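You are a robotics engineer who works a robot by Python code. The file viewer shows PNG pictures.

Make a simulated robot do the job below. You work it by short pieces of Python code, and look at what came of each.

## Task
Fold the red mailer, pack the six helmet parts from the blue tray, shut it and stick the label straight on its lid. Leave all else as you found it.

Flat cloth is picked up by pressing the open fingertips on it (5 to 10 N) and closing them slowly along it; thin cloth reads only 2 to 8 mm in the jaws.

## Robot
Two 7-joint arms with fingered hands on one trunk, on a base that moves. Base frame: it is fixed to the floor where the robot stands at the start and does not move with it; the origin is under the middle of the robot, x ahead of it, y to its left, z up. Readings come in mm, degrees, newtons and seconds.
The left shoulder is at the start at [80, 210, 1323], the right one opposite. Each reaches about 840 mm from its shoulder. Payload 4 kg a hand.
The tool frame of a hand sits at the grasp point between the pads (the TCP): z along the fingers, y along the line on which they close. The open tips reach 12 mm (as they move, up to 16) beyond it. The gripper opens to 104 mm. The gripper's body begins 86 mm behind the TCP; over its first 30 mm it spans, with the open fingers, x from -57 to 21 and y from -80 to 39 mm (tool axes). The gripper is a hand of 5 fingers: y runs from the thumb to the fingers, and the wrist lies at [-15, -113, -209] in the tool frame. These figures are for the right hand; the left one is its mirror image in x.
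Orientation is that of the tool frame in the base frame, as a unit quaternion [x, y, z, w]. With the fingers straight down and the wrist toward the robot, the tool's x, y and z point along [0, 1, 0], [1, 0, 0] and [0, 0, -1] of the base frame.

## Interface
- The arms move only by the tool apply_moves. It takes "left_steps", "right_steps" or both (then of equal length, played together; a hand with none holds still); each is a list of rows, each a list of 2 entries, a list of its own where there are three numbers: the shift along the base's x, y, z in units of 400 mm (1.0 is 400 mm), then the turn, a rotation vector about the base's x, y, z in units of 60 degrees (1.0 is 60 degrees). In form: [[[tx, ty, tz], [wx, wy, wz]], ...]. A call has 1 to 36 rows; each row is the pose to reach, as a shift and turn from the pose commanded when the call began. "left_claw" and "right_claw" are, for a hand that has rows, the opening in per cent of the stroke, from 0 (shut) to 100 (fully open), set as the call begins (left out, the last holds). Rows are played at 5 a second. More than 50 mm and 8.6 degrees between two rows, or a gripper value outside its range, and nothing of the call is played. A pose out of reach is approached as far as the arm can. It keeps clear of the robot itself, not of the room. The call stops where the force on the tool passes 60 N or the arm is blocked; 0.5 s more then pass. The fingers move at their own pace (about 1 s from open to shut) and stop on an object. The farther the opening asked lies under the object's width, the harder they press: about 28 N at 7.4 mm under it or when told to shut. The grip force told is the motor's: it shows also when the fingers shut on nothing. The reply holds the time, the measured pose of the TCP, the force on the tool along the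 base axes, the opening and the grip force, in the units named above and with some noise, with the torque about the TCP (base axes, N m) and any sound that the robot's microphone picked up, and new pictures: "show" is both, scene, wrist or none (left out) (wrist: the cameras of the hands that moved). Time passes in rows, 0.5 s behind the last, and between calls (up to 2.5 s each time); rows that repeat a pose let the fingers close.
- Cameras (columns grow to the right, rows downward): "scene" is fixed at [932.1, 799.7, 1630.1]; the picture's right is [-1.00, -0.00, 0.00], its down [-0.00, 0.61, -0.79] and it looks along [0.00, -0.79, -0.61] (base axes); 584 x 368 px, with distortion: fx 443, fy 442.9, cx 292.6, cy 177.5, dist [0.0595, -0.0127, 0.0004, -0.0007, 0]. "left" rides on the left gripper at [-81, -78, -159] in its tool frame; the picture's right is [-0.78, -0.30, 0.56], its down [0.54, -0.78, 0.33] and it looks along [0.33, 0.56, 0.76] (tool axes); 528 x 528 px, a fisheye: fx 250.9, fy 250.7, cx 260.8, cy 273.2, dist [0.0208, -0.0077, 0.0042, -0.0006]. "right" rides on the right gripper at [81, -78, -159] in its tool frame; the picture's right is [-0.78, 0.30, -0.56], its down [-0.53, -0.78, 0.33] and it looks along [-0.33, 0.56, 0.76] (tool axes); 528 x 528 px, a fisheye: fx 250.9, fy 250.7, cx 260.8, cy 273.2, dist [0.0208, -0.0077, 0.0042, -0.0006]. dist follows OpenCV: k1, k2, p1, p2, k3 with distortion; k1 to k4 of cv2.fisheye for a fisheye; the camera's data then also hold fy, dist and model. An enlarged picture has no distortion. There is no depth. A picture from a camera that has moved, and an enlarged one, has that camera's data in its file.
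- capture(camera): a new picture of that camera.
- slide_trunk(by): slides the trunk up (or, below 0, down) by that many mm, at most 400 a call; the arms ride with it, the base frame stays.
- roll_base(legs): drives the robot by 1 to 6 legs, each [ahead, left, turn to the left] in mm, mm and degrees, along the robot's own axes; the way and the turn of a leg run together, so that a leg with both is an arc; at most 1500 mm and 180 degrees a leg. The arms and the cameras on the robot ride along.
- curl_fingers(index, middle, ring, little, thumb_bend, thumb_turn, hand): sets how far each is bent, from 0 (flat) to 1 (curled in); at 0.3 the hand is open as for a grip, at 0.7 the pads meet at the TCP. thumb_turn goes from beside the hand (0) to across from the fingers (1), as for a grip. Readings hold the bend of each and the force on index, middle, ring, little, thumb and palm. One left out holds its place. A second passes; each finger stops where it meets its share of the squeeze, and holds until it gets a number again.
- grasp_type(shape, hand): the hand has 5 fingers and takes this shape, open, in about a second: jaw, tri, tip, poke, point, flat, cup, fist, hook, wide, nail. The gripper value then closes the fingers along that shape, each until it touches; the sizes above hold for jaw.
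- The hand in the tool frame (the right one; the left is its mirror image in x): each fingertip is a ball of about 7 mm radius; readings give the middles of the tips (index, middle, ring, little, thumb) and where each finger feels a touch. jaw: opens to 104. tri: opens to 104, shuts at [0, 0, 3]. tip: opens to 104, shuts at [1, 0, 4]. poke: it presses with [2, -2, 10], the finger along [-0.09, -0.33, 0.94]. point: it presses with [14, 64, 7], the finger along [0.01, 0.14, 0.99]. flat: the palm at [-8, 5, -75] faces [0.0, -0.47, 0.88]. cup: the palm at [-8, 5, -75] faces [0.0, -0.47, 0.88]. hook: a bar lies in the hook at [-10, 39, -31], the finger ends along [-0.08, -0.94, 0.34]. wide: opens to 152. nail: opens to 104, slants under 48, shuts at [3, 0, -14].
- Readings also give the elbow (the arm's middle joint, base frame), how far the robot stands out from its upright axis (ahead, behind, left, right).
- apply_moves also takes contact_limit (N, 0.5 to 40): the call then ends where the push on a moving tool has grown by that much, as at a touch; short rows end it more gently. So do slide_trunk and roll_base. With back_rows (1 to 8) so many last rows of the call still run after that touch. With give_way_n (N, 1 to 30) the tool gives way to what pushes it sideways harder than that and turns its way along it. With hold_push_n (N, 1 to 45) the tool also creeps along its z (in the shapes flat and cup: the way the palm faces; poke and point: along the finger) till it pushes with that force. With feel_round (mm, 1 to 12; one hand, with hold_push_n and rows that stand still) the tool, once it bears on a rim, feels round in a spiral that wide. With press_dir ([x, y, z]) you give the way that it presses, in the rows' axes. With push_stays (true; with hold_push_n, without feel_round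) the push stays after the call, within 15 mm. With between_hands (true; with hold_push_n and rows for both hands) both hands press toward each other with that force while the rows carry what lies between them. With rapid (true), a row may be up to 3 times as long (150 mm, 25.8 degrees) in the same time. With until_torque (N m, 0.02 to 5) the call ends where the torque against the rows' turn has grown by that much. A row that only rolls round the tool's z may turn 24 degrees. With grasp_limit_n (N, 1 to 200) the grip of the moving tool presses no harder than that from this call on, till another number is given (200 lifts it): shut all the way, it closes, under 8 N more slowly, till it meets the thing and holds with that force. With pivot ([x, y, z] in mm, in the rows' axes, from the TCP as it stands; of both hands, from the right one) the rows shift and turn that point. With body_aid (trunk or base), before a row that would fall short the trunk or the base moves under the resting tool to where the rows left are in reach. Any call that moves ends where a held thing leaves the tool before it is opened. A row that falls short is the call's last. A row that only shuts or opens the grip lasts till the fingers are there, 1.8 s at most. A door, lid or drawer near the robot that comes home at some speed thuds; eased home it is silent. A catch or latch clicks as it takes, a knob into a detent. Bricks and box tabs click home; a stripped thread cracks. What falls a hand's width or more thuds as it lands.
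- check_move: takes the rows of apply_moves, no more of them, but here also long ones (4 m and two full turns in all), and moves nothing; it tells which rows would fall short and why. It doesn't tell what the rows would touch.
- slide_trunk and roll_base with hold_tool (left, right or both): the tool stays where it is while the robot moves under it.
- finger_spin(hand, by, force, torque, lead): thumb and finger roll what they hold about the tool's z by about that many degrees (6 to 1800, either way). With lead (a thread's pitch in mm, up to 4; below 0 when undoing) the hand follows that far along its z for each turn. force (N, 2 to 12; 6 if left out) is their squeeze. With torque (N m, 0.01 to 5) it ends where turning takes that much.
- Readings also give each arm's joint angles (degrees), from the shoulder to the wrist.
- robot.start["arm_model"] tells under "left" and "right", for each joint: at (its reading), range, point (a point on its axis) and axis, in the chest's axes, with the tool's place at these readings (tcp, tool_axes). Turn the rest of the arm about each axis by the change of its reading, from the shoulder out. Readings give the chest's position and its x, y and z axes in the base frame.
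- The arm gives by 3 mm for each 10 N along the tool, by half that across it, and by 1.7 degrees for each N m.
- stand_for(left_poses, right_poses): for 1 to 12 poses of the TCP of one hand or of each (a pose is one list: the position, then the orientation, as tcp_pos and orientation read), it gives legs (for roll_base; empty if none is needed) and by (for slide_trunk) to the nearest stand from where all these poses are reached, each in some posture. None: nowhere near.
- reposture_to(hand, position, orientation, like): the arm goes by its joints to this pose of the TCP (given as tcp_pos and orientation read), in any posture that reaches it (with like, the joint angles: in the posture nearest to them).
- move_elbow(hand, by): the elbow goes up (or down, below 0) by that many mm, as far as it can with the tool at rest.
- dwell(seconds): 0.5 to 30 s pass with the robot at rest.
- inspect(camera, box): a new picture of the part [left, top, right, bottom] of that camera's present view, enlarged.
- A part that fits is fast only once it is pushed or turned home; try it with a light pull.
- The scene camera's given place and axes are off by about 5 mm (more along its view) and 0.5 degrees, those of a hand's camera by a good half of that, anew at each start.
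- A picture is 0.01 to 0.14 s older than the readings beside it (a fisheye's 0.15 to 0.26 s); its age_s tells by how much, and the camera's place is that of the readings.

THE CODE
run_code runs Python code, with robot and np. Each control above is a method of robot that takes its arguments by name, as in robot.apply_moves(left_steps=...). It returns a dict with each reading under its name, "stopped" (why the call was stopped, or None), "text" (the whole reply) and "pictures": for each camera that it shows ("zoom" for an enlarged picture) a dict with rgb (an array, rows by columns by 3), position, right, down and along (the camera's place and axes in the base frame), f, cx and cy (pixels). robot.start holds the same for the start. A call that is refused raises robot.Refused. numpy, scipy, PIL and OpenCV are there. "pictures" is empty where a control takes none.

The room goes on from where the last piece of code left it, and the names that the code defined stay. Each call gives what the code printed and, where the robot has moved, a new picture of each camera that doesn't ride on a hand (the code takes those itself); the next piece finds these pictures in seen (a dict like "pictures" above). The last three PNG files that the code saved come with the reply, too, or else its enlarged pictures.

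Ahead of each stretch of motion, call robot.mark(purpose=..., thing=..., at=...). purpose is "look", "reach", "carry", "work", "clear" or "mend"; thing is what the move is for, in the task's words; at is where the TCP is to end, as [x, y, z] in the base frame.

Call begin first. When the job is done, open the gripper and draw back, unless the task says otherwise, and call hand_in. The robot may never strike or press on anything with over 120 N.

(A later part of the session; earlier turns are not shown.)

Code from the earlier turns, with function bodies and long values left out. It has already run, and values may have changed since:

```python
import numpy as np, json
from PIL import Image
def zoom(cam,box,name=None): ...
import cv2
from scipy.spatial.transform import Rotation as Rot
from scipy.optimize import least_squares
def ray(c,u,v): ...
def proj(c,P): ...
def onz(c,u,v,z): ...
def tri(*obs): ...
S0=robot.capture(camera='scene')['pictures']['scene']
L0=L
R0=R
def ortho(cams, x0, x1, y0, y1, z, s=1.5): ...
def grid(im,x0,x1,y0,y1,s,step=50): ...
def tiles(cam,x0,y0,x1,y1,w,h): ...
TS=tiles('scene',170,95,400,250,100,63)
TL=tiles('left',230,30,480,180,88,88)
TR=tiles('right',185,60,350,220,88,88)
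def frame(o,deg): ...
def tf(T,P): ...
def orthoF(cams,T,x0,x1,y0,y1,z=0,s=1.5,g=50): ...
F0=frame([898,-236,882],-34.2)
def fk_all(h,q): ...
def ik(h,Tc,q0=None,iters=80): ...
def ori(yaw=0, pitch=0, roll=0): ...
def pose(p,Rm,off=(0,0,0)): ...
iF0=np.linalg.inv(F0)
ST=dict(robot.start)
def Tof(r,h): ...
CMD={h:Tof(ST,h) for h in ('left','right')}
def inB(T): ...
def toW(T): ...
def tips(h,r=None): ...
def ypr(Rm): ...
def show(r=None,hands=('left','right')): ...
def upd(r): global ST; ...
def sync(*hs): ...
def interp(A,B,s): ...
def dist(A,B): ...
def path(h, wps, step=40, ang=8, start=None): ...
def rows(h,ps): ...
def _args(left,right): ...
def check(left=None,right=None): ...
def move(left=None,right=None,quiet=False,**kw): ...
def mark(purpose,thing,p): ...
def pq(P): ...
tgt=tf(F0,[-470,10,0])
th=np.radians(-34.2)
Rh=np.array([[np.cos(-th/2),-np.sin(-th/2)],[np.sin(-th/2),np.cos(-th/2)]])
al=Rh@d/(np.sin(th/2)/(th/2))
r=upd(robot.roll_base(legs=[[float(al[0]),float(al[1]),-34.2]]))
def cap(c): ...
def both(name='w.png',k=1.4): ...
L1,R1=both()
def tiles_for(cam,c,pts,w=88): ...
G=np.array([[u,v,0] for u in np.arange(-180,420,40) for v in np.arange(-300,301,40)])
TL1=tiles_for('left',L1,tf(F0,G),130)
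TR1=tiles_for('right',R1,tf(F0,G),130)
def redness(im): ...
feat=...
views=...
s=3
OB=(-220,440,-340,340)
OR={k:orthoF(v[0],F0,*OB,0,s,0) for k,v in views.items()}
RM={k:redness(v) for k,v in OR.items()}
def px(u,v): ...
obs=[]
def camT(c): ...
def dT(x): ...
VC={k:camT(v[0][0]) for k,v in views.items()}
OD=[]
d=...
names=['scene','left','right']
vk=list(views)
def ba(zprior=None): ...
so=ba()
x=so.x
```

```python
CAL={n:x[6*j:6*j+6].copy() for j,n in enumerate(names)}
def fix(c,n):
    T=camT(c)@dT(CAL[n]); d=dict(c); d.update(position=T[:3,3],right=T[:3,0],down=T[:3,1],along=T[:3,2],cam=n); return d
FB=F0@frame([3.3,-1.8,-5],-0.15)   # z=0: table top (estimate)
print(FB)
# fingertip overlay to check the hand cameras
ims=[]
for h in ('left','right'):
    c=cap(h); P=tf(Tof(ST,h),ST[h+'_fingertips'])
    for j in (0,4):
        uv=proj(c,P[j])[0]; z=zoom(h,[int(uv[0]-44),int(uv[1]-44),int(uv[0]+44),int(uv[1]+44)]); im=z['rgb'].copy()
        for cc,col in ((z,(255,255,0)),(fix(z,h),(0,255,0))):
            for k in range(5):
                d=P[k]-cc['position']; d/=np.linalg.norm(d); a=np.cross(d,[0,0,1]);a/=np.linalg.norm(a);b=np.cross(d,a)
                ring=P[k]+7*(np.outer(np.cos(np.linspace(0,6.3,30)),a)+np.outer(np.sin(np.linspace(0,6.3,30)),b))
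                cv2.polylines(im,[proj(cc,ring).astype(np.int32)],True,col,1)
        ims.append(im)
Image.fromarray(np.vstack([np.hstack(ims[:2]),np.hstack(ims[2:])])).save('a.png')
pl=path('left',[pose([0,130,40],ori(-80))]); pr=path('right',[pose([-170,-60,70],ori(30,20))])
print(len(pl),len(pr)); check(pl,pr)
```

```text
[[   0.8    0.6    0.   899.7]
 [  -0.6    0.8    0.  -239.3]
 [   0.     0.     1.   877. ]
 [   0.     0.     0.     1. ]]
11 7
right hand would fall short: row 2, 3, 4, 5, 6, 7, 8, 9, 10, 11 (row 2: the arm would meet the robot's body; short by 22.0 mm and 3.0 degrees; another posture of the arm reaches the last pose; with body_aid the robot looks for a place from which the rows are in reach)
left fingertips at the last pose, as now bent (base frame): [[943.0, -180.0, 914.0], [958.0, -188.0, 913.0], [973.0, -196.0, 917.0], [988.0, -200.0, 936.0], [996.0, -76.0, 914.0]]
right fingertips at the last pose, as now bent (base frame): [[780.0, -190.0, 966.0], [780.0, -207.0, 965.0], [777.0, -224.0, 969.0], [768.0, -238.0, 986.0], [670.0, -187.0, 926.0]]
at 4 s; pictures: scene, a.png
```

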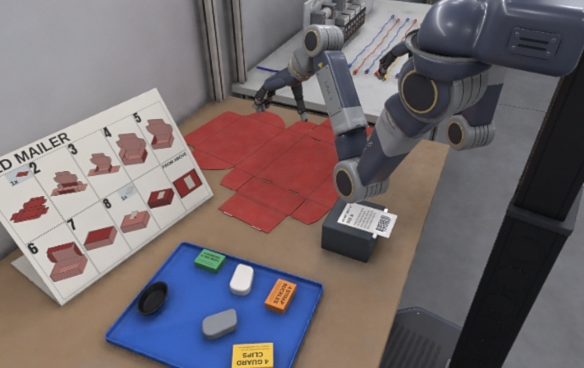

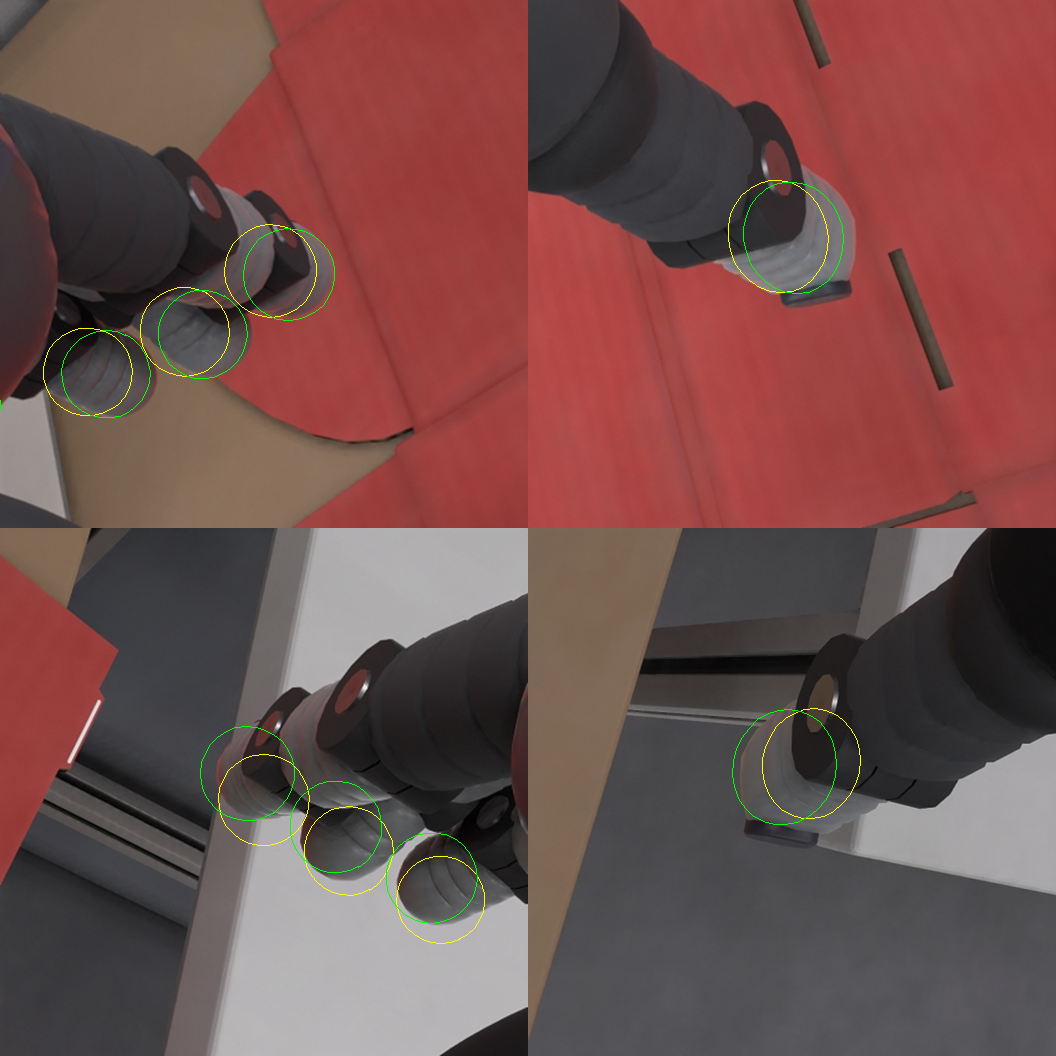

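```python
FT=[]
for h,offs in (('left',{0:(20,2),1:(18,4),2:(22,4),4:(24,2)}),('right',{0:(-1,-27),1:(-3,-15),2:(0,-18),4:(-16,8)})):
    c=cap(h); P=tf(Tof(ST,h),ST[h+'_fingertips'])
    for j,o in offs.items():
        uv=proj(c,P[0 if j<4 else 4])[0]; z=zoom(h,[int(uv[0]-44),int(uv[1]-44),int(uv[0]+44),int(uv[1]+44)])
        _,d=ray(z,*(proj(z,P[j])[0]+o)); iT=np.linalg.inv(camT(z)); FT.append((h,tf(iT,P[j]),iT[:3,:3]@d))
def ba(zprior=None,x0=None):
    def res(x):
        C={n:x[6*j:6*j+6] for j,n in enumerate(names)}; N={k:x[18+6*j:24+6*j] for j,k in enumerate(vk)}
        z=x[48]; P=x[49:].reshape(-1,2); r=[]
        TT={k:np.linalg.inv(VC[k]@dT(C[views[k][1]])@dT(N[k])) for k in vk}
        for i,k,d in OD:
            p=tf(TT[k],tf(F0,[P[i,0],P[i,1],z])); r+=list(np.cross(p,d)/0.5)
        for h,p,d in FT: r+=list(np.cross(tf(np.linalg.inv(dT(C[h])),p),d)/0.7)
        r+=list(C['scene']/[4,4,7,.4,.4,.4])+list(C['left']/[2.5,2.5,3.5,.25,.25,.25])+list(C['right']/[2.5,2.5,3.5,.25,.25,.25])
        for k in vk: r+=list(N[k]/([.5,.5,.5,.08,.08,.08] if k!='S' else [.01]*6))
        r+=list((P-np.array(feat)).ravel()/100)
        if zprior is not None: r.append((z-zprior)/0.3)
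        return np.array(r)
    return least_squares(res,x0,loss='soft_l1',max_nfev=60)
so=ba(x0=x); x=so.x; np.set_printoptions(precision=2)
print('cost',so.cost); print(x[:18].reshape(3,6)); print('z',x[48]); print((x[49:].reshape(-1,2)-feat).T); np.set_printoptions(precision=1)
XBA=x.copy()
for yaw,pit,v in ((30,20,-60),(45,15,-80),(60,15,-90),(20,10,-90)):
    pr=path('right',[pose([-130,-230,90],ori(yaw*0.6,pit*0.3)),pose([-150,v,35],ori(yaw,pit))]); print(yaw,pit,v,len(pr)); print(robot.check_move(**_args(None,pr))['text'].split('\n')[0])
```

```text
cost 85.82067114524287
[[-2.84  2.87  0.34  0.11 -0.02  0.26]
 [-2.95 -0.54  0.32 -0.03 -0.08 -0.16]
 [ 1.4   3.32  7.96  0.1  -0.06  0.15]]
z -3.047052264388142
[[ 4.39  3.32  4.52  4.06  4.69  2.92  3.93  4.19  4.69  5.3   5.69  3.74  4.1   4.61  4.87  1.51  1.62  2.31  2.78  3.45  4.27  2.    2.69  2.62  3.04]
 [-1.36 -0.56 -1.36 -0.06 -0.61 -1.66 -1.43 -1.96 -1.49 -0.86  0.14 -1.43 -1.26 -1.46 -1.26 -0.79 -0.27  0.12  0.67  1.17  0.63 -0.56 -0.65  0.26 -0.06]]
30 20 -60 8
every row is in reach
45 15 -80 9
every row is in reach
60 15 -90 9
every row is in reach
20 10 -90 7
every row is in reach
at 4 s; pictures: scene, 156_zoom.png, 157_zoom.png, 158_zoom.png
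```

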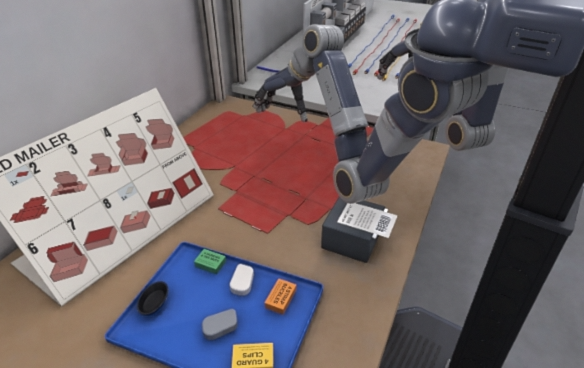

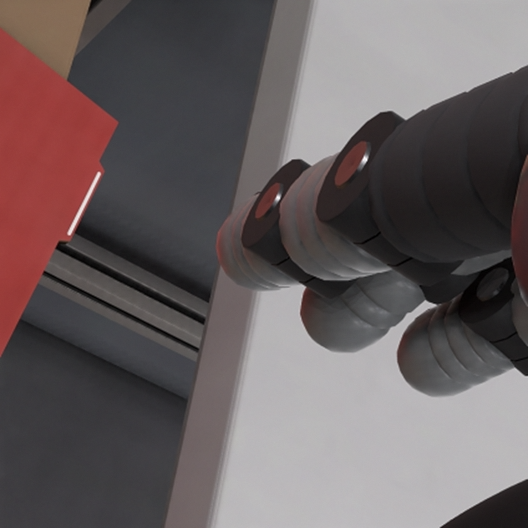

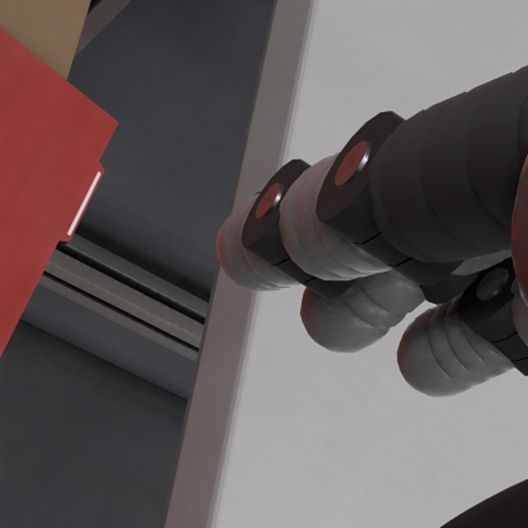

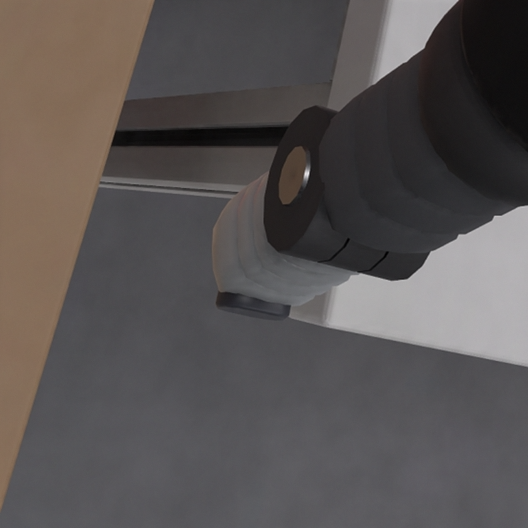

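```python
CAL={n:x[6*j:6*j+6].copy() for j,n in enumerate(names)}
FB=F0@frame([3.9,-0.7,-6],-0.2)
mark('reach','front wall of the red mailer',[-165,-70,45])
r=upd(robot.grasp_type(shape='nail',hand='right')); print(r['right_fingertips'],r['right_bend'])
pl=path('left',[pose([0,130,50],ori(-80))]); pr=path('right',[pose([-130,-230,100],ori(12,4)),pose([-150,-120,55],ori(18,12)),pose([-160,-70,45],ori(20,15))],step=35)
print(len(pl),len(pr))
r=move(pl,pr,right_claw=38)
print(r['right_fingertips'],r['right_bend']); print('elbows',tf(np.linalg.inv(FB),[r['left_elbow'],r['right_elbow']]))
L2,R2=both()
```

```text
[[0.3, 58.0, 2.0], [-9.0, -3.3, -45.7], [-25.7, -8.3, -50.3], [-36.4, -8.9, -56.5], [-0.3, -59.1, 2.3]] [0.31, 0.92, 0.92, 0.93, 0.33, 0.97]
11 9
t 8.0 stopped: None []
  left tcp [ -1.5 131.7  49. ] ypr [-79.7   0.2  -0.2] F [-0.5  0.2 -0.3] gap 103.8 grip 0.0 ff [0.1, 0.0, 0.0, 0.0, 0.0, 0.0] q [6.6, 23.0, -5.1, 81.9, 39.2, -97.2, -74.8]
  right tcp [-160.3  -70.9   47.6] ypr [20.  15.2  0.1] F [ 1.1 -0.1 -0.6] gap 40.9 grip 0.1 ff [0.1, 0.0, 0.0, 0.0, 0.0, 0.0] q [9.8, -45.6, -18.0, 124.3, 8.9, -30.7, -27.4]
[[1.8, 26.5, -13.4], [-9.3, -3.8, -47.5], [-25.4, -6.9, -54.7], [-36.0, -7.4, -61.7], [1.3, -27.6, -15.1]] [0.65, 0.93, 0.95, 0.96, 0.43, 1.0]
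elbows [[-292.8  237.8  163.9]
 [-609.7 -170.5  248.9]]
at 8 s; pictures: scene, w.png
```

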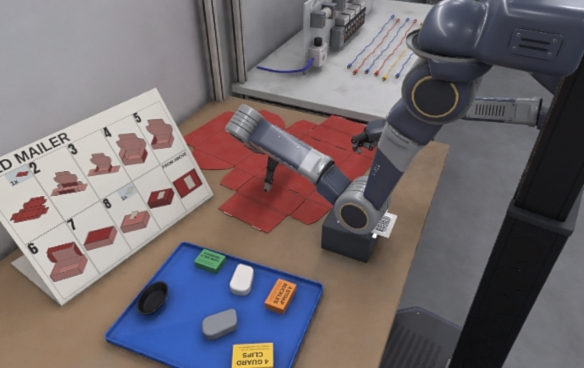

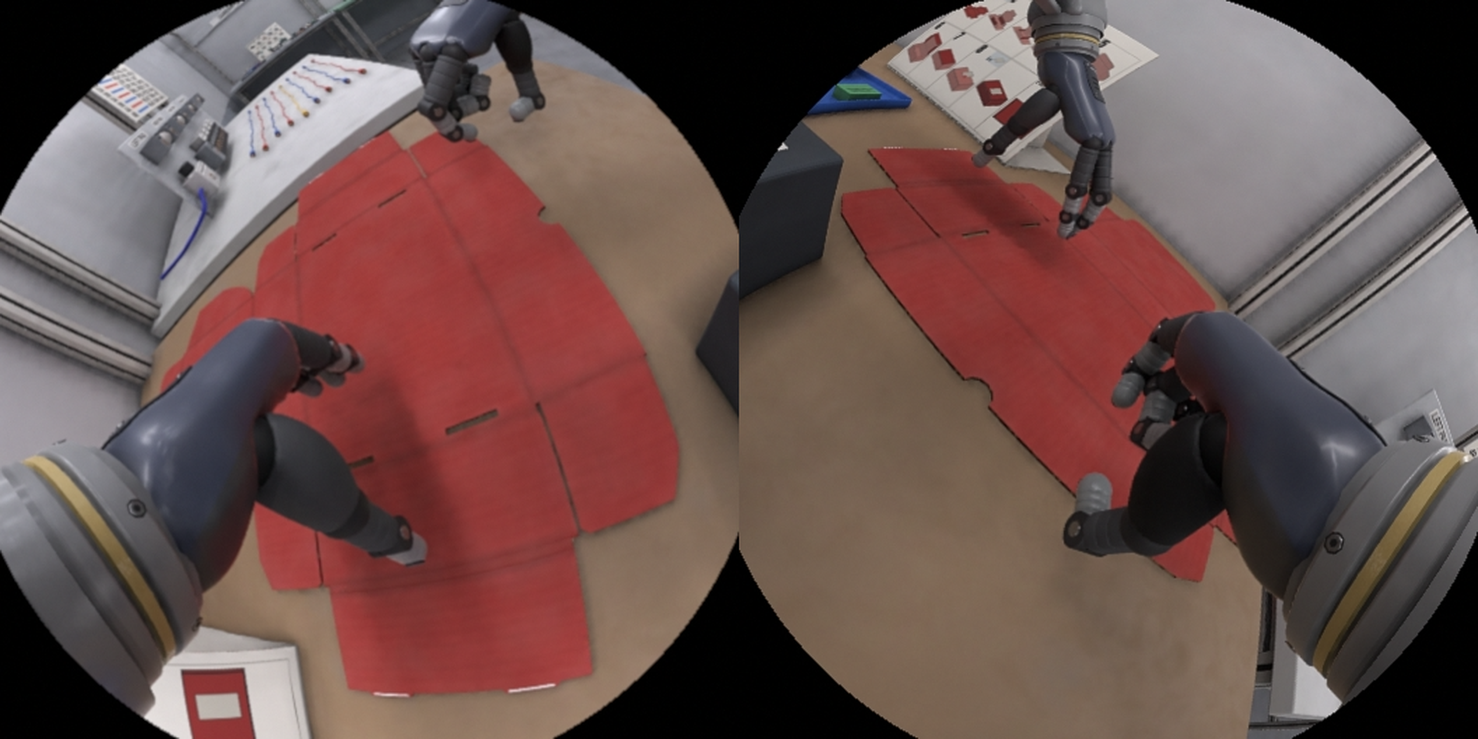

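```python
def zat(cam,P,w=88,name=None):
    c=fix(cap(cam),cam); uv=proj(c,tf(FB,P))[0]; W_,H_=c['rgb'].shape[1],c['rgb'].shape[0]; hh=w*H_/W_
    x=int(np.clip(uv[0]-w/2,0,W_-w));y=int(np.clip(uv[1]-hh/2,0,H_-hh))
    return fix(zoom(cam,[x,y,x+int(w),y+int(hh)],name),cam)
def virt(cams,pos,look,up=(0,0,1),fov=30,n=700,m=None):
    # re-projected upright view from a camera's own place
    m=m or n
    a=tf(FB,look)-pos; a/=np.linalg.norm(a); r=np.cross(a,FB[:3,:3]@np.array(up,float)); r/=np.linalg.norm(r); d=np.cross(a,r)
    f=n/2/np.tan(np.radians(fov/2)); V=dict(position=pos,right=r,down=d,along=a,f=f,cx=n/2-.5,cy=m/2-.5)
    xs,ys=np.meshgrid(np.arange(n),np.arange(m)); D=(xs.ravel()[:,None]-V['cx'])/f*r+(ys.ravel()[:,None]-V['cy'])/f*d+a
    out=np.zeros((m,n,3),np.uint8)
    for c in cams:
        uv=proj(c,c['position']+D*100).astype(np.float32); h,w=c['rgb'].shape[:2]
        ok=(uv[:,0]>1)&(uv[:,0]<w-2)&(uv[:,1]>1)&(uv[:,1]<h-2)
        if c.get('model')!='fisheye': ok&=(D@c['along']>0)
        ok=ok.reshape(m,n); im=cv2.remap(c['rgb'],uv[:,0].reshape(m,n),uv[:,1].reshape(m,n),cv2.INTER_CUBIC); out[ok]=im[ok]
    V['rgb']=out; return V,D
def view(cam,look,fov=40,n=700,m=None,name=None):
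    c=fix(cap(cam),cam); V,D=virt([c],c['position'],look,fov=fov,n=n,m=m)
    mm=V['rgb'].shape[0]; Dg=D.reshape(mm,n,3)[np.linspace(0,mm-1,9).astype(int)][:,np.linspace(0,n-1,9).astype(int)].reshape(-1,3)
    w=int(max(88,c['f']*np.radians(fov)/2.2)) if cam!='scene' else int(max(64,c['f']*np.radians(fov)/2.5))
    T=[fix(t,cam) for t in tiles_for(cam,c,c['position']+Dg*100,w)]
    # colour-match and blend
    V,_=virt([c]+T,c['position'],look,fov=fov,n=n,m=m)
    if name: Image.fromarray(V['rgb']).save(name)
    return V
def draw(V,P,col=(0,255,0),closed=False,dots=False):
    uv=proj(V,tf(FB,P)); im=V.setdefault('ov',V['rgb'].copy())
    if dots:
        for p in uv: cv2.circle(im,(int(round(p[0])),int(round(p[1]))),3,col,1,cv2.LINE_AA)
    else: cv2.polylines(im,[np.round(uv).astype(np.int32)],closed,col,1,cv2.LINE_AA)
def sv(name,*Vs): Image.fromarray(np.hstack([V.get('ov',V['rgb']) for V in Vs])).save(name)
tp=tips('right'); print(tp)
V1=view('left',(tp[0]+tp[4])/2+[0,0,10],24,750); V2=view('right',tp[4],40,750)
for V in (V1,V2): draw(V,tp,dots=True); draw(V,[[-160,-128,3],[-160,128,3]]); draw(V,[[-84,-128,3],[-84,128,3]])
sv('a.png',V1,V2)
```

```text
[[-140.2  -61.7   67.5]
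 [-172.3  -85.2   92.4]
 [-171.4 -102.1   98.5]
 [-169.9 -112.8  105.1]
 [-189.5  -80.1   54.9]]
at 8 s; pictures: a.png
```

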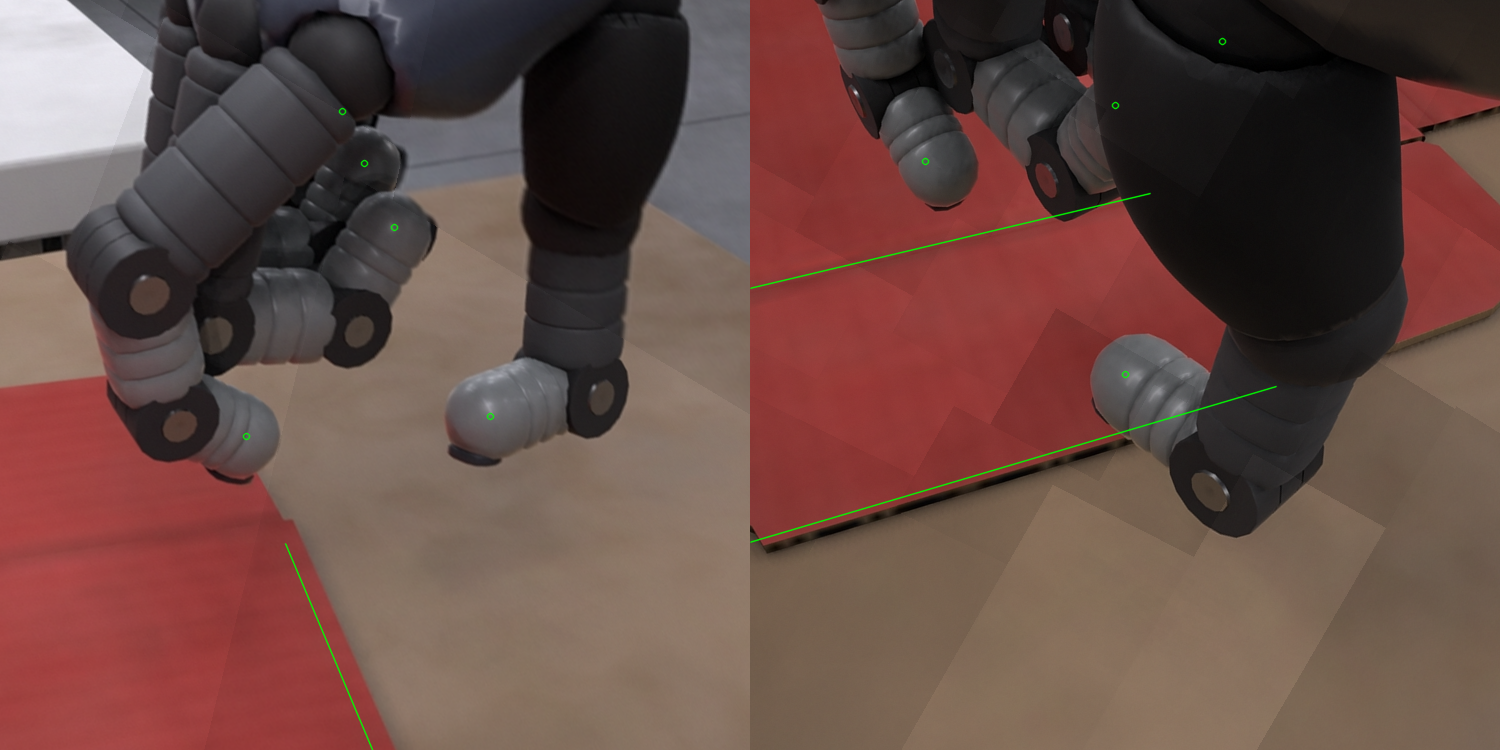

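```python
def B(p): return tf(np.linalg.inv(FB),p)
def inT(h,p): return tf(np.linalg.inv(Tof(ST,h)),p)
p,e=tri((V1,601,396),(V2,460,491)); print('thumb IP',B(p),inT('right',p),e)
p,e=tri((V1,180,426),(V2,107,97)); print('index DIP',B(p),inT('right',p),e)
def onplane(c,u,v,T,ax,val):
    o,d=ray(c,u,v); iT=np.linalg.inv(T); o=tf(iT,o); d=iT[:3,:3]@d; return o+d*(val-o[ax])/d[ax]
TR_=Tof(ST,'right')
V3=view('left',tp[4]+[-8,0,0],9,750); V4=view('left',tp[0]+[5,0,0],9,750)
for V in (V3,V4):
    for yy in range(-60,50,5):
        for zz in range(-35,5,5): draw(V,[B(tf(TR_,[1.5,yy,zz]))],(0,255,0) if yy%10==0 and zz%10==0 else (255,255,0),dots=True)
    draw(V,tp,(255,0,255),dots=True)
sv('a.png',V3,V4)
for nm,uv in dict(nail_front=(448,451),nail_bot=(475,466),ip_bot=(592,437),pip=(149,294),inail=(250,483)).items(): print(nm,onplane(V1,*uv,TR_,0,1.5))
```

```text
thumb IP [-213.7  -84.3   53.4] [  5.6 -51.3 -19.9] [0.5, 0.5]
index DIP [-128.1  -53.5   75.2] [  5.4  42.2 -17.1] [0.1, 0.1]
nail_front [  1.5 -19.3  -8.5]
nail_bot [  1.5 -26.9  -5.1]
ip_bot [  1.5 -55.9  -9.8]
pip [  1.5  50.  -38. ]
inail [ 1.5 23.5 -4.4]
at 8 s; pictures: a.png
```

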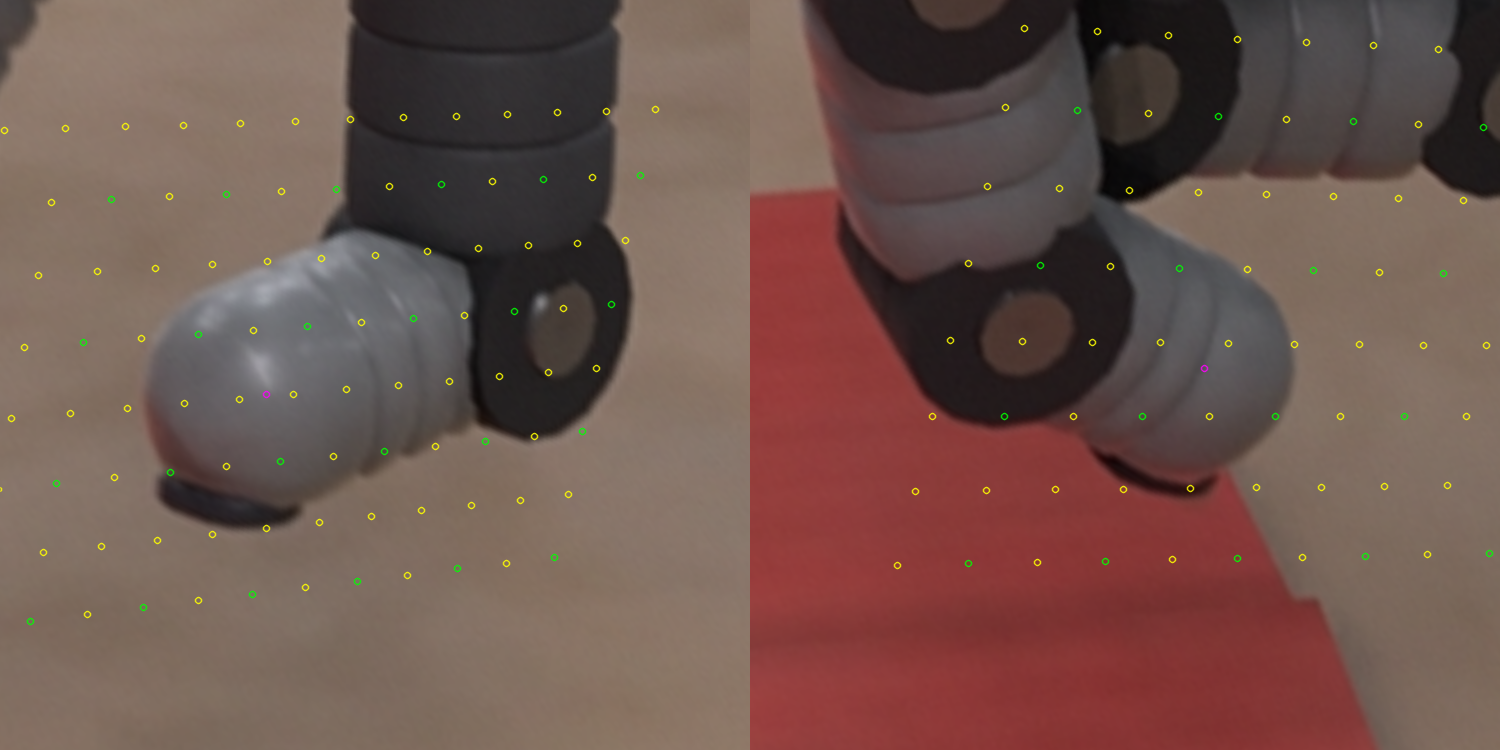

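```python
NAIL=np.array([1.3,-22,-6.5])   # thumb nail tip, right hand, opening 38
Rn=ori(0,8)
pl=path('left',[pose([0,130,24],ori(-80,1.5)),(pose([0,130,4],ori(-80,1.5)),5)])
pr=path('right',[pose([-170,-70,14],Rn,NAIL)],step=20)
r=check(pl,pr)
if 'every row' in r['text']:
    mark('reach','base of the red mailer, to hold it down',[0,130,13])
    r=move(pl,pr,contact_limit=4)
    print(tips('left'),tips('right')); print('elbows',B([r['left_elbow'],r['right_elbow']])); print(r['text'])
```

```text
every row is in reach
left fingertips at the last pose, as now bent (base frame): [[944.0, -180.0, 878.0], [959.0, -188.0, 877.0], [974.0, -196.0, 881.0], [989.0, -199.0, 900.0], [998.0, -76.0, 876.0]]
right fingertips at the last pose, as now bent (base frame): [[759.0, -226.0, 906.0], [724.0, -214.0, 934.0], [711.0, -225.0, 942.0], [704.0, -233.0, 948.0], [714.0, -195.0, 899.0]]
t 11.3 stopped: stopped in row 3 (left hand): the force on the tool changed by as much as was asked; the commanded pose now lies on the row's line, as far along as the tool got []
  left tcp [ -2.3 129.7  16.5] ypr [-79.7   1.5   0.2] F [ 0.6 -0.1 -0.1] gap 103.9 grip 0.1 ff [0.0, 0.0, 0.0, 0.1, 0.6, 0.0] q [6.7, 21.0, -4.9, 77.7, 39.9, -92.0, -79.1]
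  right tcp [-153.1  -71.8   18.1] ypr [3.9 9.8 0.2] F [ 0.1 -0.2 -0.7] gap 40.9 grip 0.0 ff [0.0, 0.0, 0.0, 0.1, 0.0, 0.0] q [15.9, -42.3, -30.7, 117.9, -31.4, -34.3, 15.2]
[[  1.3  71.4  14.7]
 [ 19.6  73.2  13.4]
 [ 35.9  75.3  18.2]
 [ 50.2  81.8  37.1]
 [-13.5 188.8  13.3]] [[-129.5  -68.5   35.8]
 [-164.3  -82.1   64.2]
 [-167.5  -98.5   70.7]
 [-168.4 -109.2   77.5]
 [-182.9  -72.6   28.3]]
elbows [[-303.8  235.4  157.6]
 [-594.2 -153.7  238.4]]
time: 11.3
left_tcp_pos: [972.2, -130.4, 892.5]
left_orientation: [0.978, -0.209, -0.001, 0.013]
left_ft_force: [0.4, -0.4, -0.1]
left_wrist_torque: [0.03, -0.01, 0.03]
left_finger_gap: 103.9
left_grasp_force: 0.1
left_shape: jaw
left_bend: [0.3, 0.3, 0.3, 0.3, 0.3, 0.97]
left_finger forces: [0.0, 0.0, 0.0, 0.1, 0.6, 0.0]
left_fingertips: [[-6.8, 58.0, 3.3], [11.5, 59.4, 4.7], [27.9, 60.4, 0.0], [43.2, 57.0, -19.0], [-0.4, -60.2, 1.6]]
left_touch: [-, -, -, -, [0.1, -59.5, 8.8]]
left_joint angles: [6.7, 21.0, -4.9, 77.7, 39.9, -92.0, -79.1]
left_elbow: [783.1, 127.1, 1033.6]
right_tcp_pos: [733.9, -211.5, 894.1]
right_orientation: [0.865, 0.494, 0.044, 0.073]
right_ft_force: [0.0, -0.2, -0.7]
right_wrist_torque: [0.0, -0.01, 0.02]
right_finger_gap: 40.9
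right_grasp_force: 0.0
right_shape: nail
right_bend: [0.65, 0.93, 0.95, 0.96, 0.43, 1.0]
right_finger forces: [0.0, 0.0, 0.0, 0.1, 0.0, 0.0]
right_fingertips: [[1.8, 26.5, -13.4], [-9.3, -3.8, -47.5], [-25.4, -6.9, -54.7], [-36.0, -7.4, -61.7], [1.3, -27.6, -15.1]]
right_joint angles: [15.9, -42.3, -30.7, 117.9, -31.4, -34.3, 15.2]
right_elbow: [323.7, -29.9, 1114.4]
left joints allow a turn about the tool's z of: [130.0, -260.0]
right joints allow a turn about the tool's z of: [0.0, -130.0]
trunk travel left (down, up): [-698.0, 142.0]
robot x, y, heading: [521.4, 32.6, -33.4]
stands out: [533.0, 270.0, 281.0, 290.0]
chest position: [521.6, 31.5, 1322.7]
chest axes: [[0.8354, -0.5497, -0.0012], [0.5497, 0.8354, 0.0003], [0.0009, -0.0009, 1.0]]
stopped in row 3 (left hand): the force on the tool changed by as much as was asked; the commanded pose now lies on the row's line, as far along as the tool got
at 11 s; pictures: scene
```

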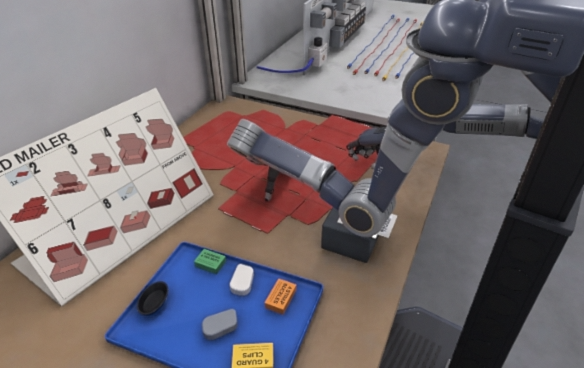

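```python
def here(h): return inB(CMD[h])
mark('work','hold the base of the red mailer down',[0,130,13])
r=move([here('left')]*4,None,hold_push_n=14,push_stays=True)
print(tips('left')); print(r['left_touch'])
mark('reach','front wall of the red mailer',pose([-169,-70,2],Rn,NAIL))
pr=path('right',[pose([-169,-70,9],Rn,NAIL),(pose([-169,-70,-4],Rn,NAIL),2.5)],step=20)
r=move(None,pr,contact_limit=2.5)
show(hands=['left']); print(tips('right'),r.get('right_touch'), 'nail',tf(inB(Tof(r,'right')),NAIL))
tp=tips('right')
V1=view('left',(tp[0]+tp[4])/2+[0,0,0],18,750); V2=view('right',tp[4],35,750)
for V in (V1,V2): draw(V,[[-160,-128,3],[-160,128,3]]); draw(V,[[-84,-128,3],[-84,128,3]])
sv('a.png',V1,V2)
```

```text
t 12.3 stopped: None []
  left tcp [ -1.3 130.   15.1] ypr [-79.7   2.    0.4] F [-1.   0.8 15.5] gap 103.2 grip 0.0 ff [0.1, 7.9, 0.0, 0.1, 7.5, 0.1] q [6.8, 21.1, -4.8, 77.0, 40.3, -91.5, -79.7]
[[  2.4  71.6  13.8]
 [ 20.7  73.7  13.8]
 [ 36.9  75.6  17.4]
 [ 51.1  82.3  36.4]
 [-12.  189.7  11.6]]
[None, [9.3, 60.2, 10.9], None, None, [0.5, -60.8, 6.7]]
t 14.4 stopped: stopped in row 6 (right hand): the force on the tool changed by as much as was asked; the commanded pose now lies on the row's line, as far along as the tool got []
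  right tcp [-145.   -70.     0.7] ypr [ 0.1  7.8 -0.1] F [-0.3  0.8  1.5] gap 40.5 grip 0.0 ff [0.1, 0.0, 0.0, 0.0, 1.1, 0.0] q [22.0, -40.3, -34.9, 113.7, -35.6, -36.1, 18.8]
t 14.4 stopped: stopped in row 6 (right hand): the force on the tool changed by as much as was asked; the commanded pose now lies on the row's line, as far along as the tool got []
  left tcp [ -1.2 129.8  16.4] ypr [-79.9   2.    0.4] F [-3.1  2.2 15. ] gap 97.8 grip 0.1 ff [0.1, 8.4, 0.0, 0.0, 6.4, 0.0] q [6.9, 21.2, -4.7, 76.8, 40.5, -91.7, -79.9]
[[-120.5  -68.1   17.6]
 [-155.2  -79.2   47.3]
 [-159.2  -95.3   54. ]
 [-160.7 -105.9   60.9]
 [-173.8  -68.2   11. ]] [None, None, None, None, [-2.0, -30.0, -6.4]] nail [-167.6  -68.7    4.1]
at 23 s; pictures: scene, a.png
```

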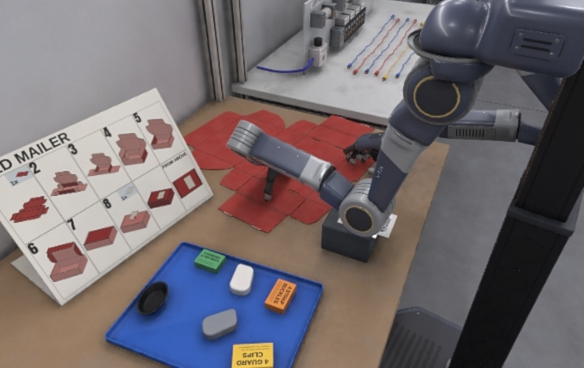

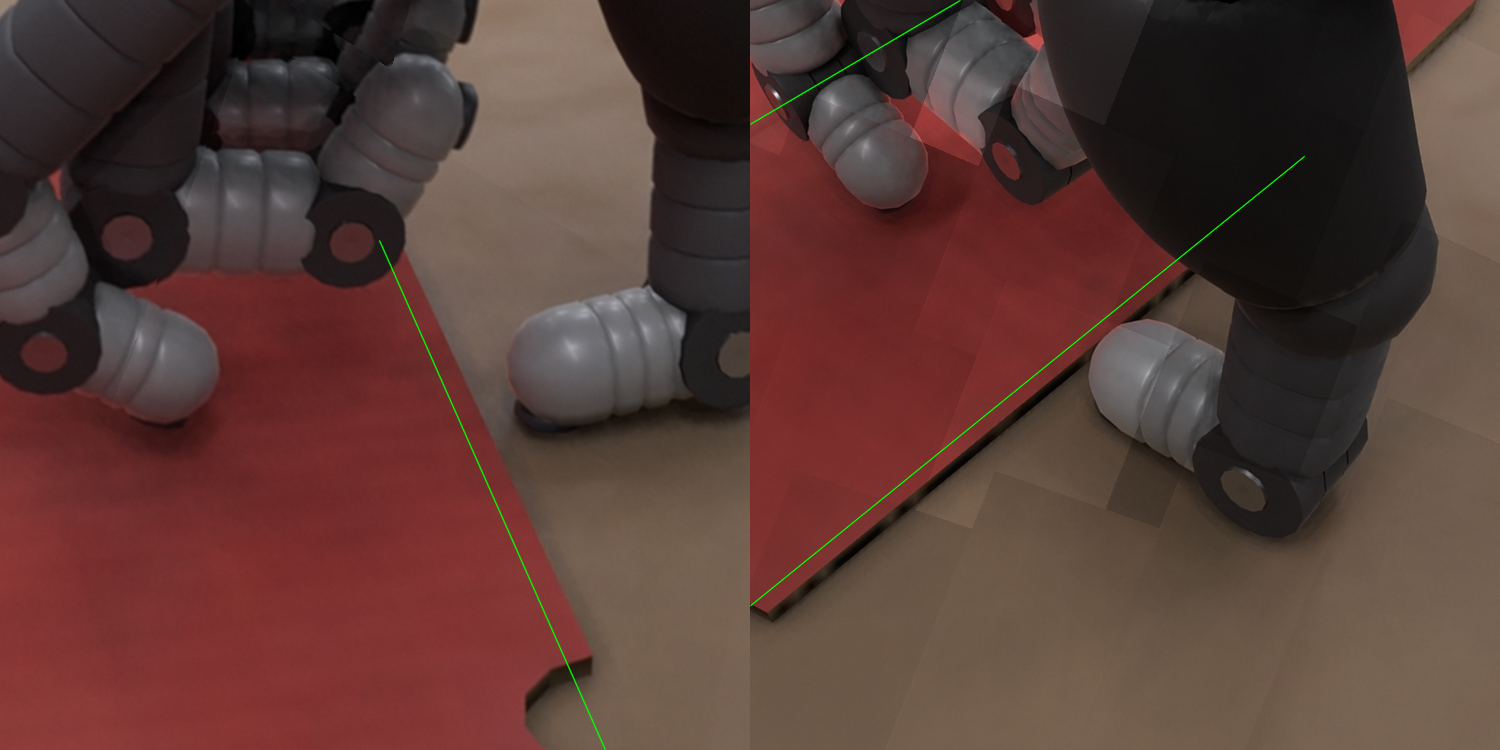

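```python
p,e=tri((V1,591,657),(V2,23,612)); print('notch corner',B(p),e)
FB=FB@frame([0,0,2.5],0)
def shift(T,d):
    T=T.copy(); T[:3,3]+=np.array(d,float); return T
P0=here('right'); print(P0[:3,3])
mark('work','front wall of the red mailer',shift(P0,[12,0,-0.7]))
r=move(None,[shift(P0,[2*i,0,-0.7]) for i in range(1,7)],contact_limit=8)
show(hands=['left']); print(tips('right'),r.get('right_touch'), 'nail',tf(inB(Tof(r,'right')),NAIL))
tp=tips('right')
V1=view('left',(tp[0]+tp[4])/2+[0,0,0],18,750); V2=view('right',tp[4],35,750)
for V in (V1,V2): draw(V,[[-160,-128,3],[-160,128,3]]); draw(V,[[-84,-128,3],[-84,128,3]])
sv('a.png',V1,V2)
```

```text
notch corner [-162.9  -14.9    4.2] [0.7, 0.7]
[-145.   -70.    -1.8]
t 25.3 stopped: None []
  right tcp [-135.8  -70.9   -0.9] ypr [ 0.1  7.8 -0.2] F [-3.7 -0.5  2.9] gap 40.5 grip 0.0 ff [0.0, 0.0, 0.0, 0.0, 5.3, 0.1] q [22.7, -37.8, -35.8, 112.9, -34.3, -38.0, 18.3]
t 25.3 stopped: None []
  left tcp [ -0.3 129.7  12.7] ypr [-79.6   1.9   0.4] F [ 0.5  0.5 12.6] gap 95.5 grip 0.1 ff [0.1, 6.7, 0.0, 0.1, 7.0, 0.1] q [6.8, 21.2, -4.8, 76.9, 40.2, -91.5, -79.6]
[[-111.4  -69.    16. ]
 [-146.   -80.    45.7]
 [-150.1  -96.1   52.5]
 [-151.5 -106.7   59.4]
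 [-165.3  -69.8   10.3]] [None, None, None, None, [-1.3, -26.8, -7.1]] nail [-158.5  -69.6    2.6]
at 34 s; pictures: scene, a.png
```

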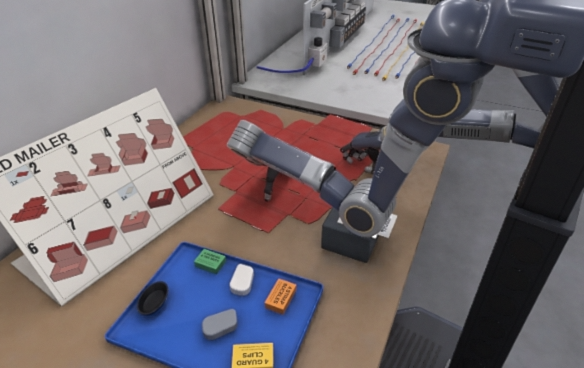

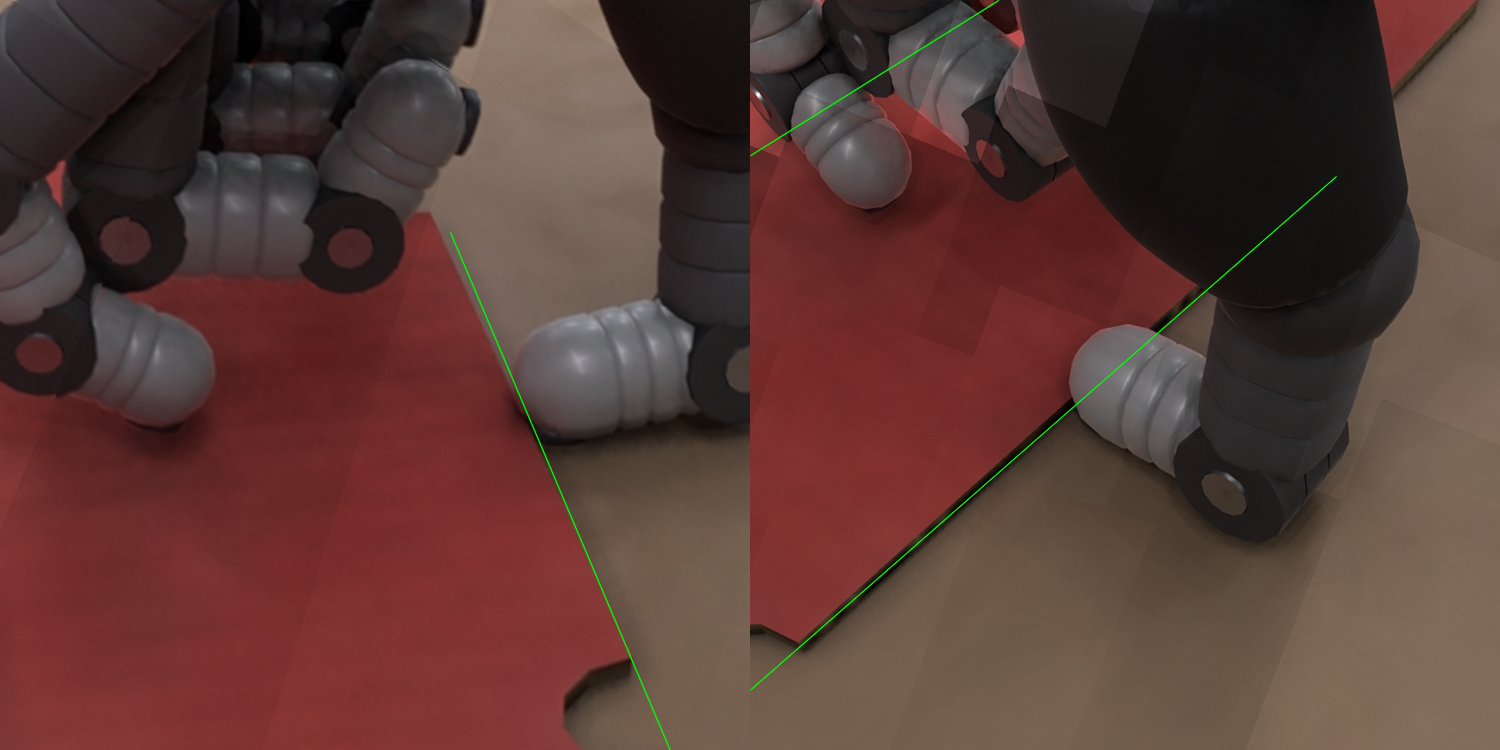

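```python
P0=here('right'); print(P0[:3,3])
r=move(None,[shift(P0,d) for d in ([0.5,0,2],[1,0,5],[1.7,0,9],[2.6,0,13],[3.8,0,17])])
show(hands=['left']); print(tips('right'),r.get('right_touch'), 'nail',tf(inB(Tof(r,'right')),NAIL))
tp=tips('right')
V1=view('left',(tp[0]+tp[4])/2+[0,0,0],25,750); V2=view('right',tp[4],50,750)
for V in (V1,V2): draw(V,[[-160,-128,3],[-160,128,3]]); draw(V,[[-84,-128,3],[-84,128,3]])
sv('a.png',V1,V2)
```

```text
[-133.   -70.    -2.5]
t 37.8 stopped: None []
  right tcp [-129.7  -70.9   13.9] ypr [ 0.2  7.8 -0.2] F [-0.4  0.6 -0.8] gap 40.6 grip 0.1 ff [0.1, 0.0, 0.0, 0.0, 0.0, 0.0] q [22.9, -36.8, -37.4, 115.4, -33.7, -41.4, 17.3]
t 37.8 stopped: None []
  left tcp [  0.5 130.9  14. ] ypr [-79.1   1.9   0.4] F [ 0.6  0.3 14.3] gap 96.5 grip 0.0 ff [0.0, 6.6, 0.0, 0.0, 7.6, 0.0] q [6.8, 21.2, -4.7, 77.1, 40.1, -91.3, -79.2]
[[-105.3  -69.    30.8]
 [-139.9  -80.1   60.5]
 [-143.9  -96.2   67.3]
 [-145.3 -106.7   74.2]
 [-158.5  -68.8   25. ]] None nail [-152.4  -69.7   17.4]
at 51 s; pictures: scene, a.png
```

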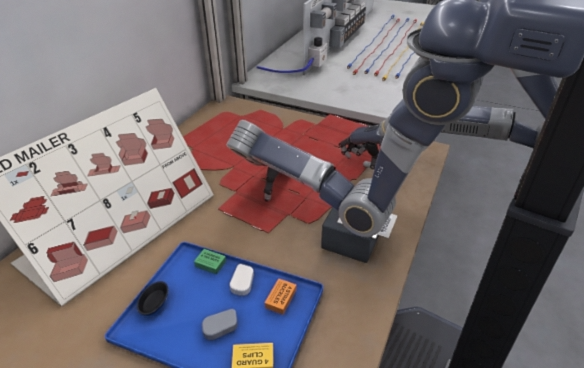

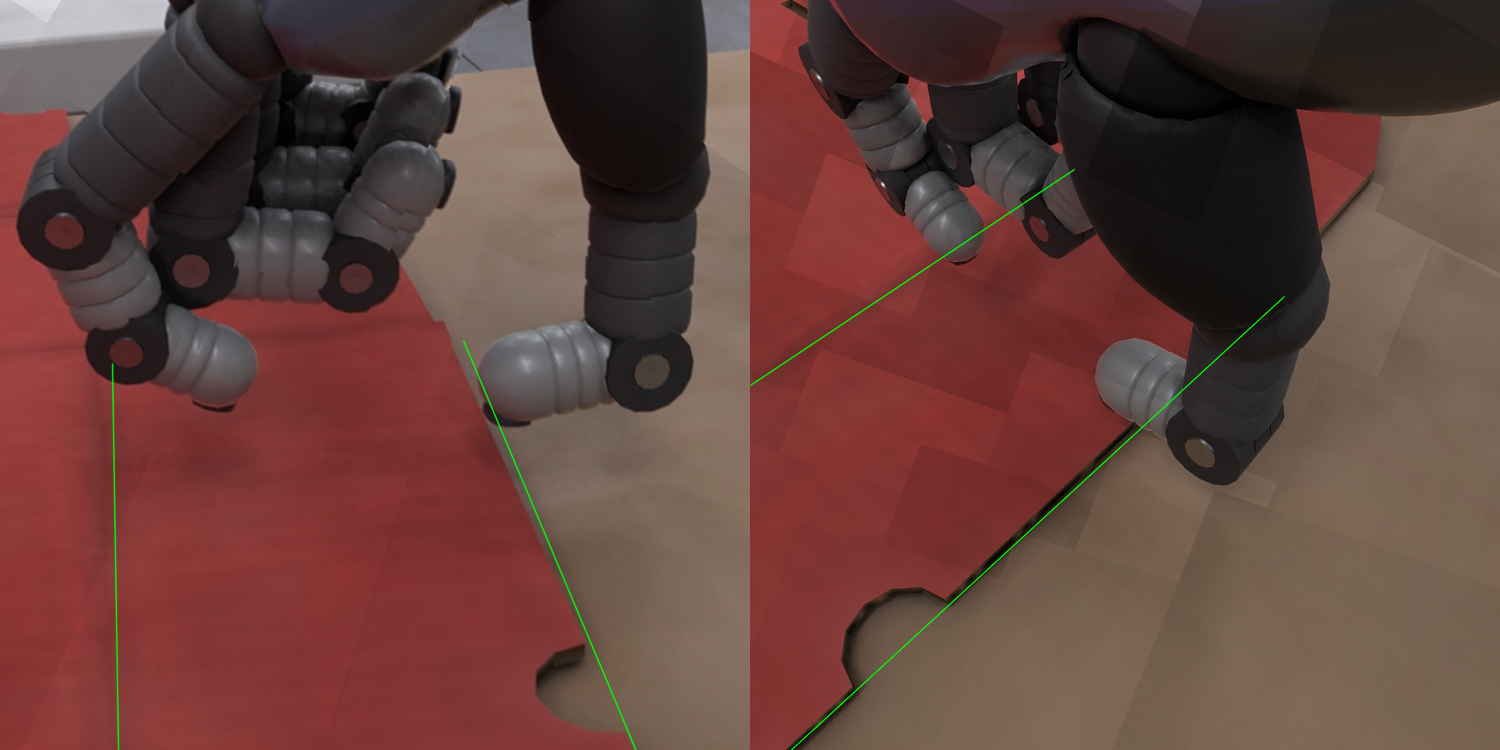

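```python
P1=pose([-150,28,16],ori(0,12))
mark('mend','front wall of the red mailer',P1)
r=move(None,path('right',[P1],step=25),right_claw=54)
print(r['right_fingertips'],r['right_bend']); tp=tips('right'); print(tp)
V1=view('left',tp[4]+[-8,0,0],12,750); V2=view('right',tp[4]+[-8,0,0],25,750)
TR_=Tof(ST,'right')
for V in (V1,V2): draw(V,[[-160,-128,3],[-160,128,3]]); draw(V,tp,(255,0,255),dots=True)
sv('a.png',V1,V2)
```

```text
t 53.0 stopped: None []
  right tcp [-148.6   26.7   16.7] ypr [ 0.  11.7  0.2] F [ 0.1 -0.4  0.6] gap 55.9 grip 0.2 ff [0.0, 0.1, 0.0, 0.0, 0.1, 0.0] q [26.6, -38.7, -58.0, 105.0, -65.1, -43.5, 46.2]
[[0.0, 35.7, -7.9], [-9.3, -3.8, -47.5], [-25.4, -6.9, -54.7], [-36.0, -7.4, -61.7], [-0.7, -36.2, -9.5]] [0.53, 0.93, 0.95, 0.96, 0.38, 1.0]
[[-115.2   26.6   31.7]
 [-161.9   17.2   62.4]
 [-166.4    1.1   68.8]
 [-168.3   -9.5   75.5]
 [-186.    26.    18.7]]
at 59 s; pictures: scene, a.png
```

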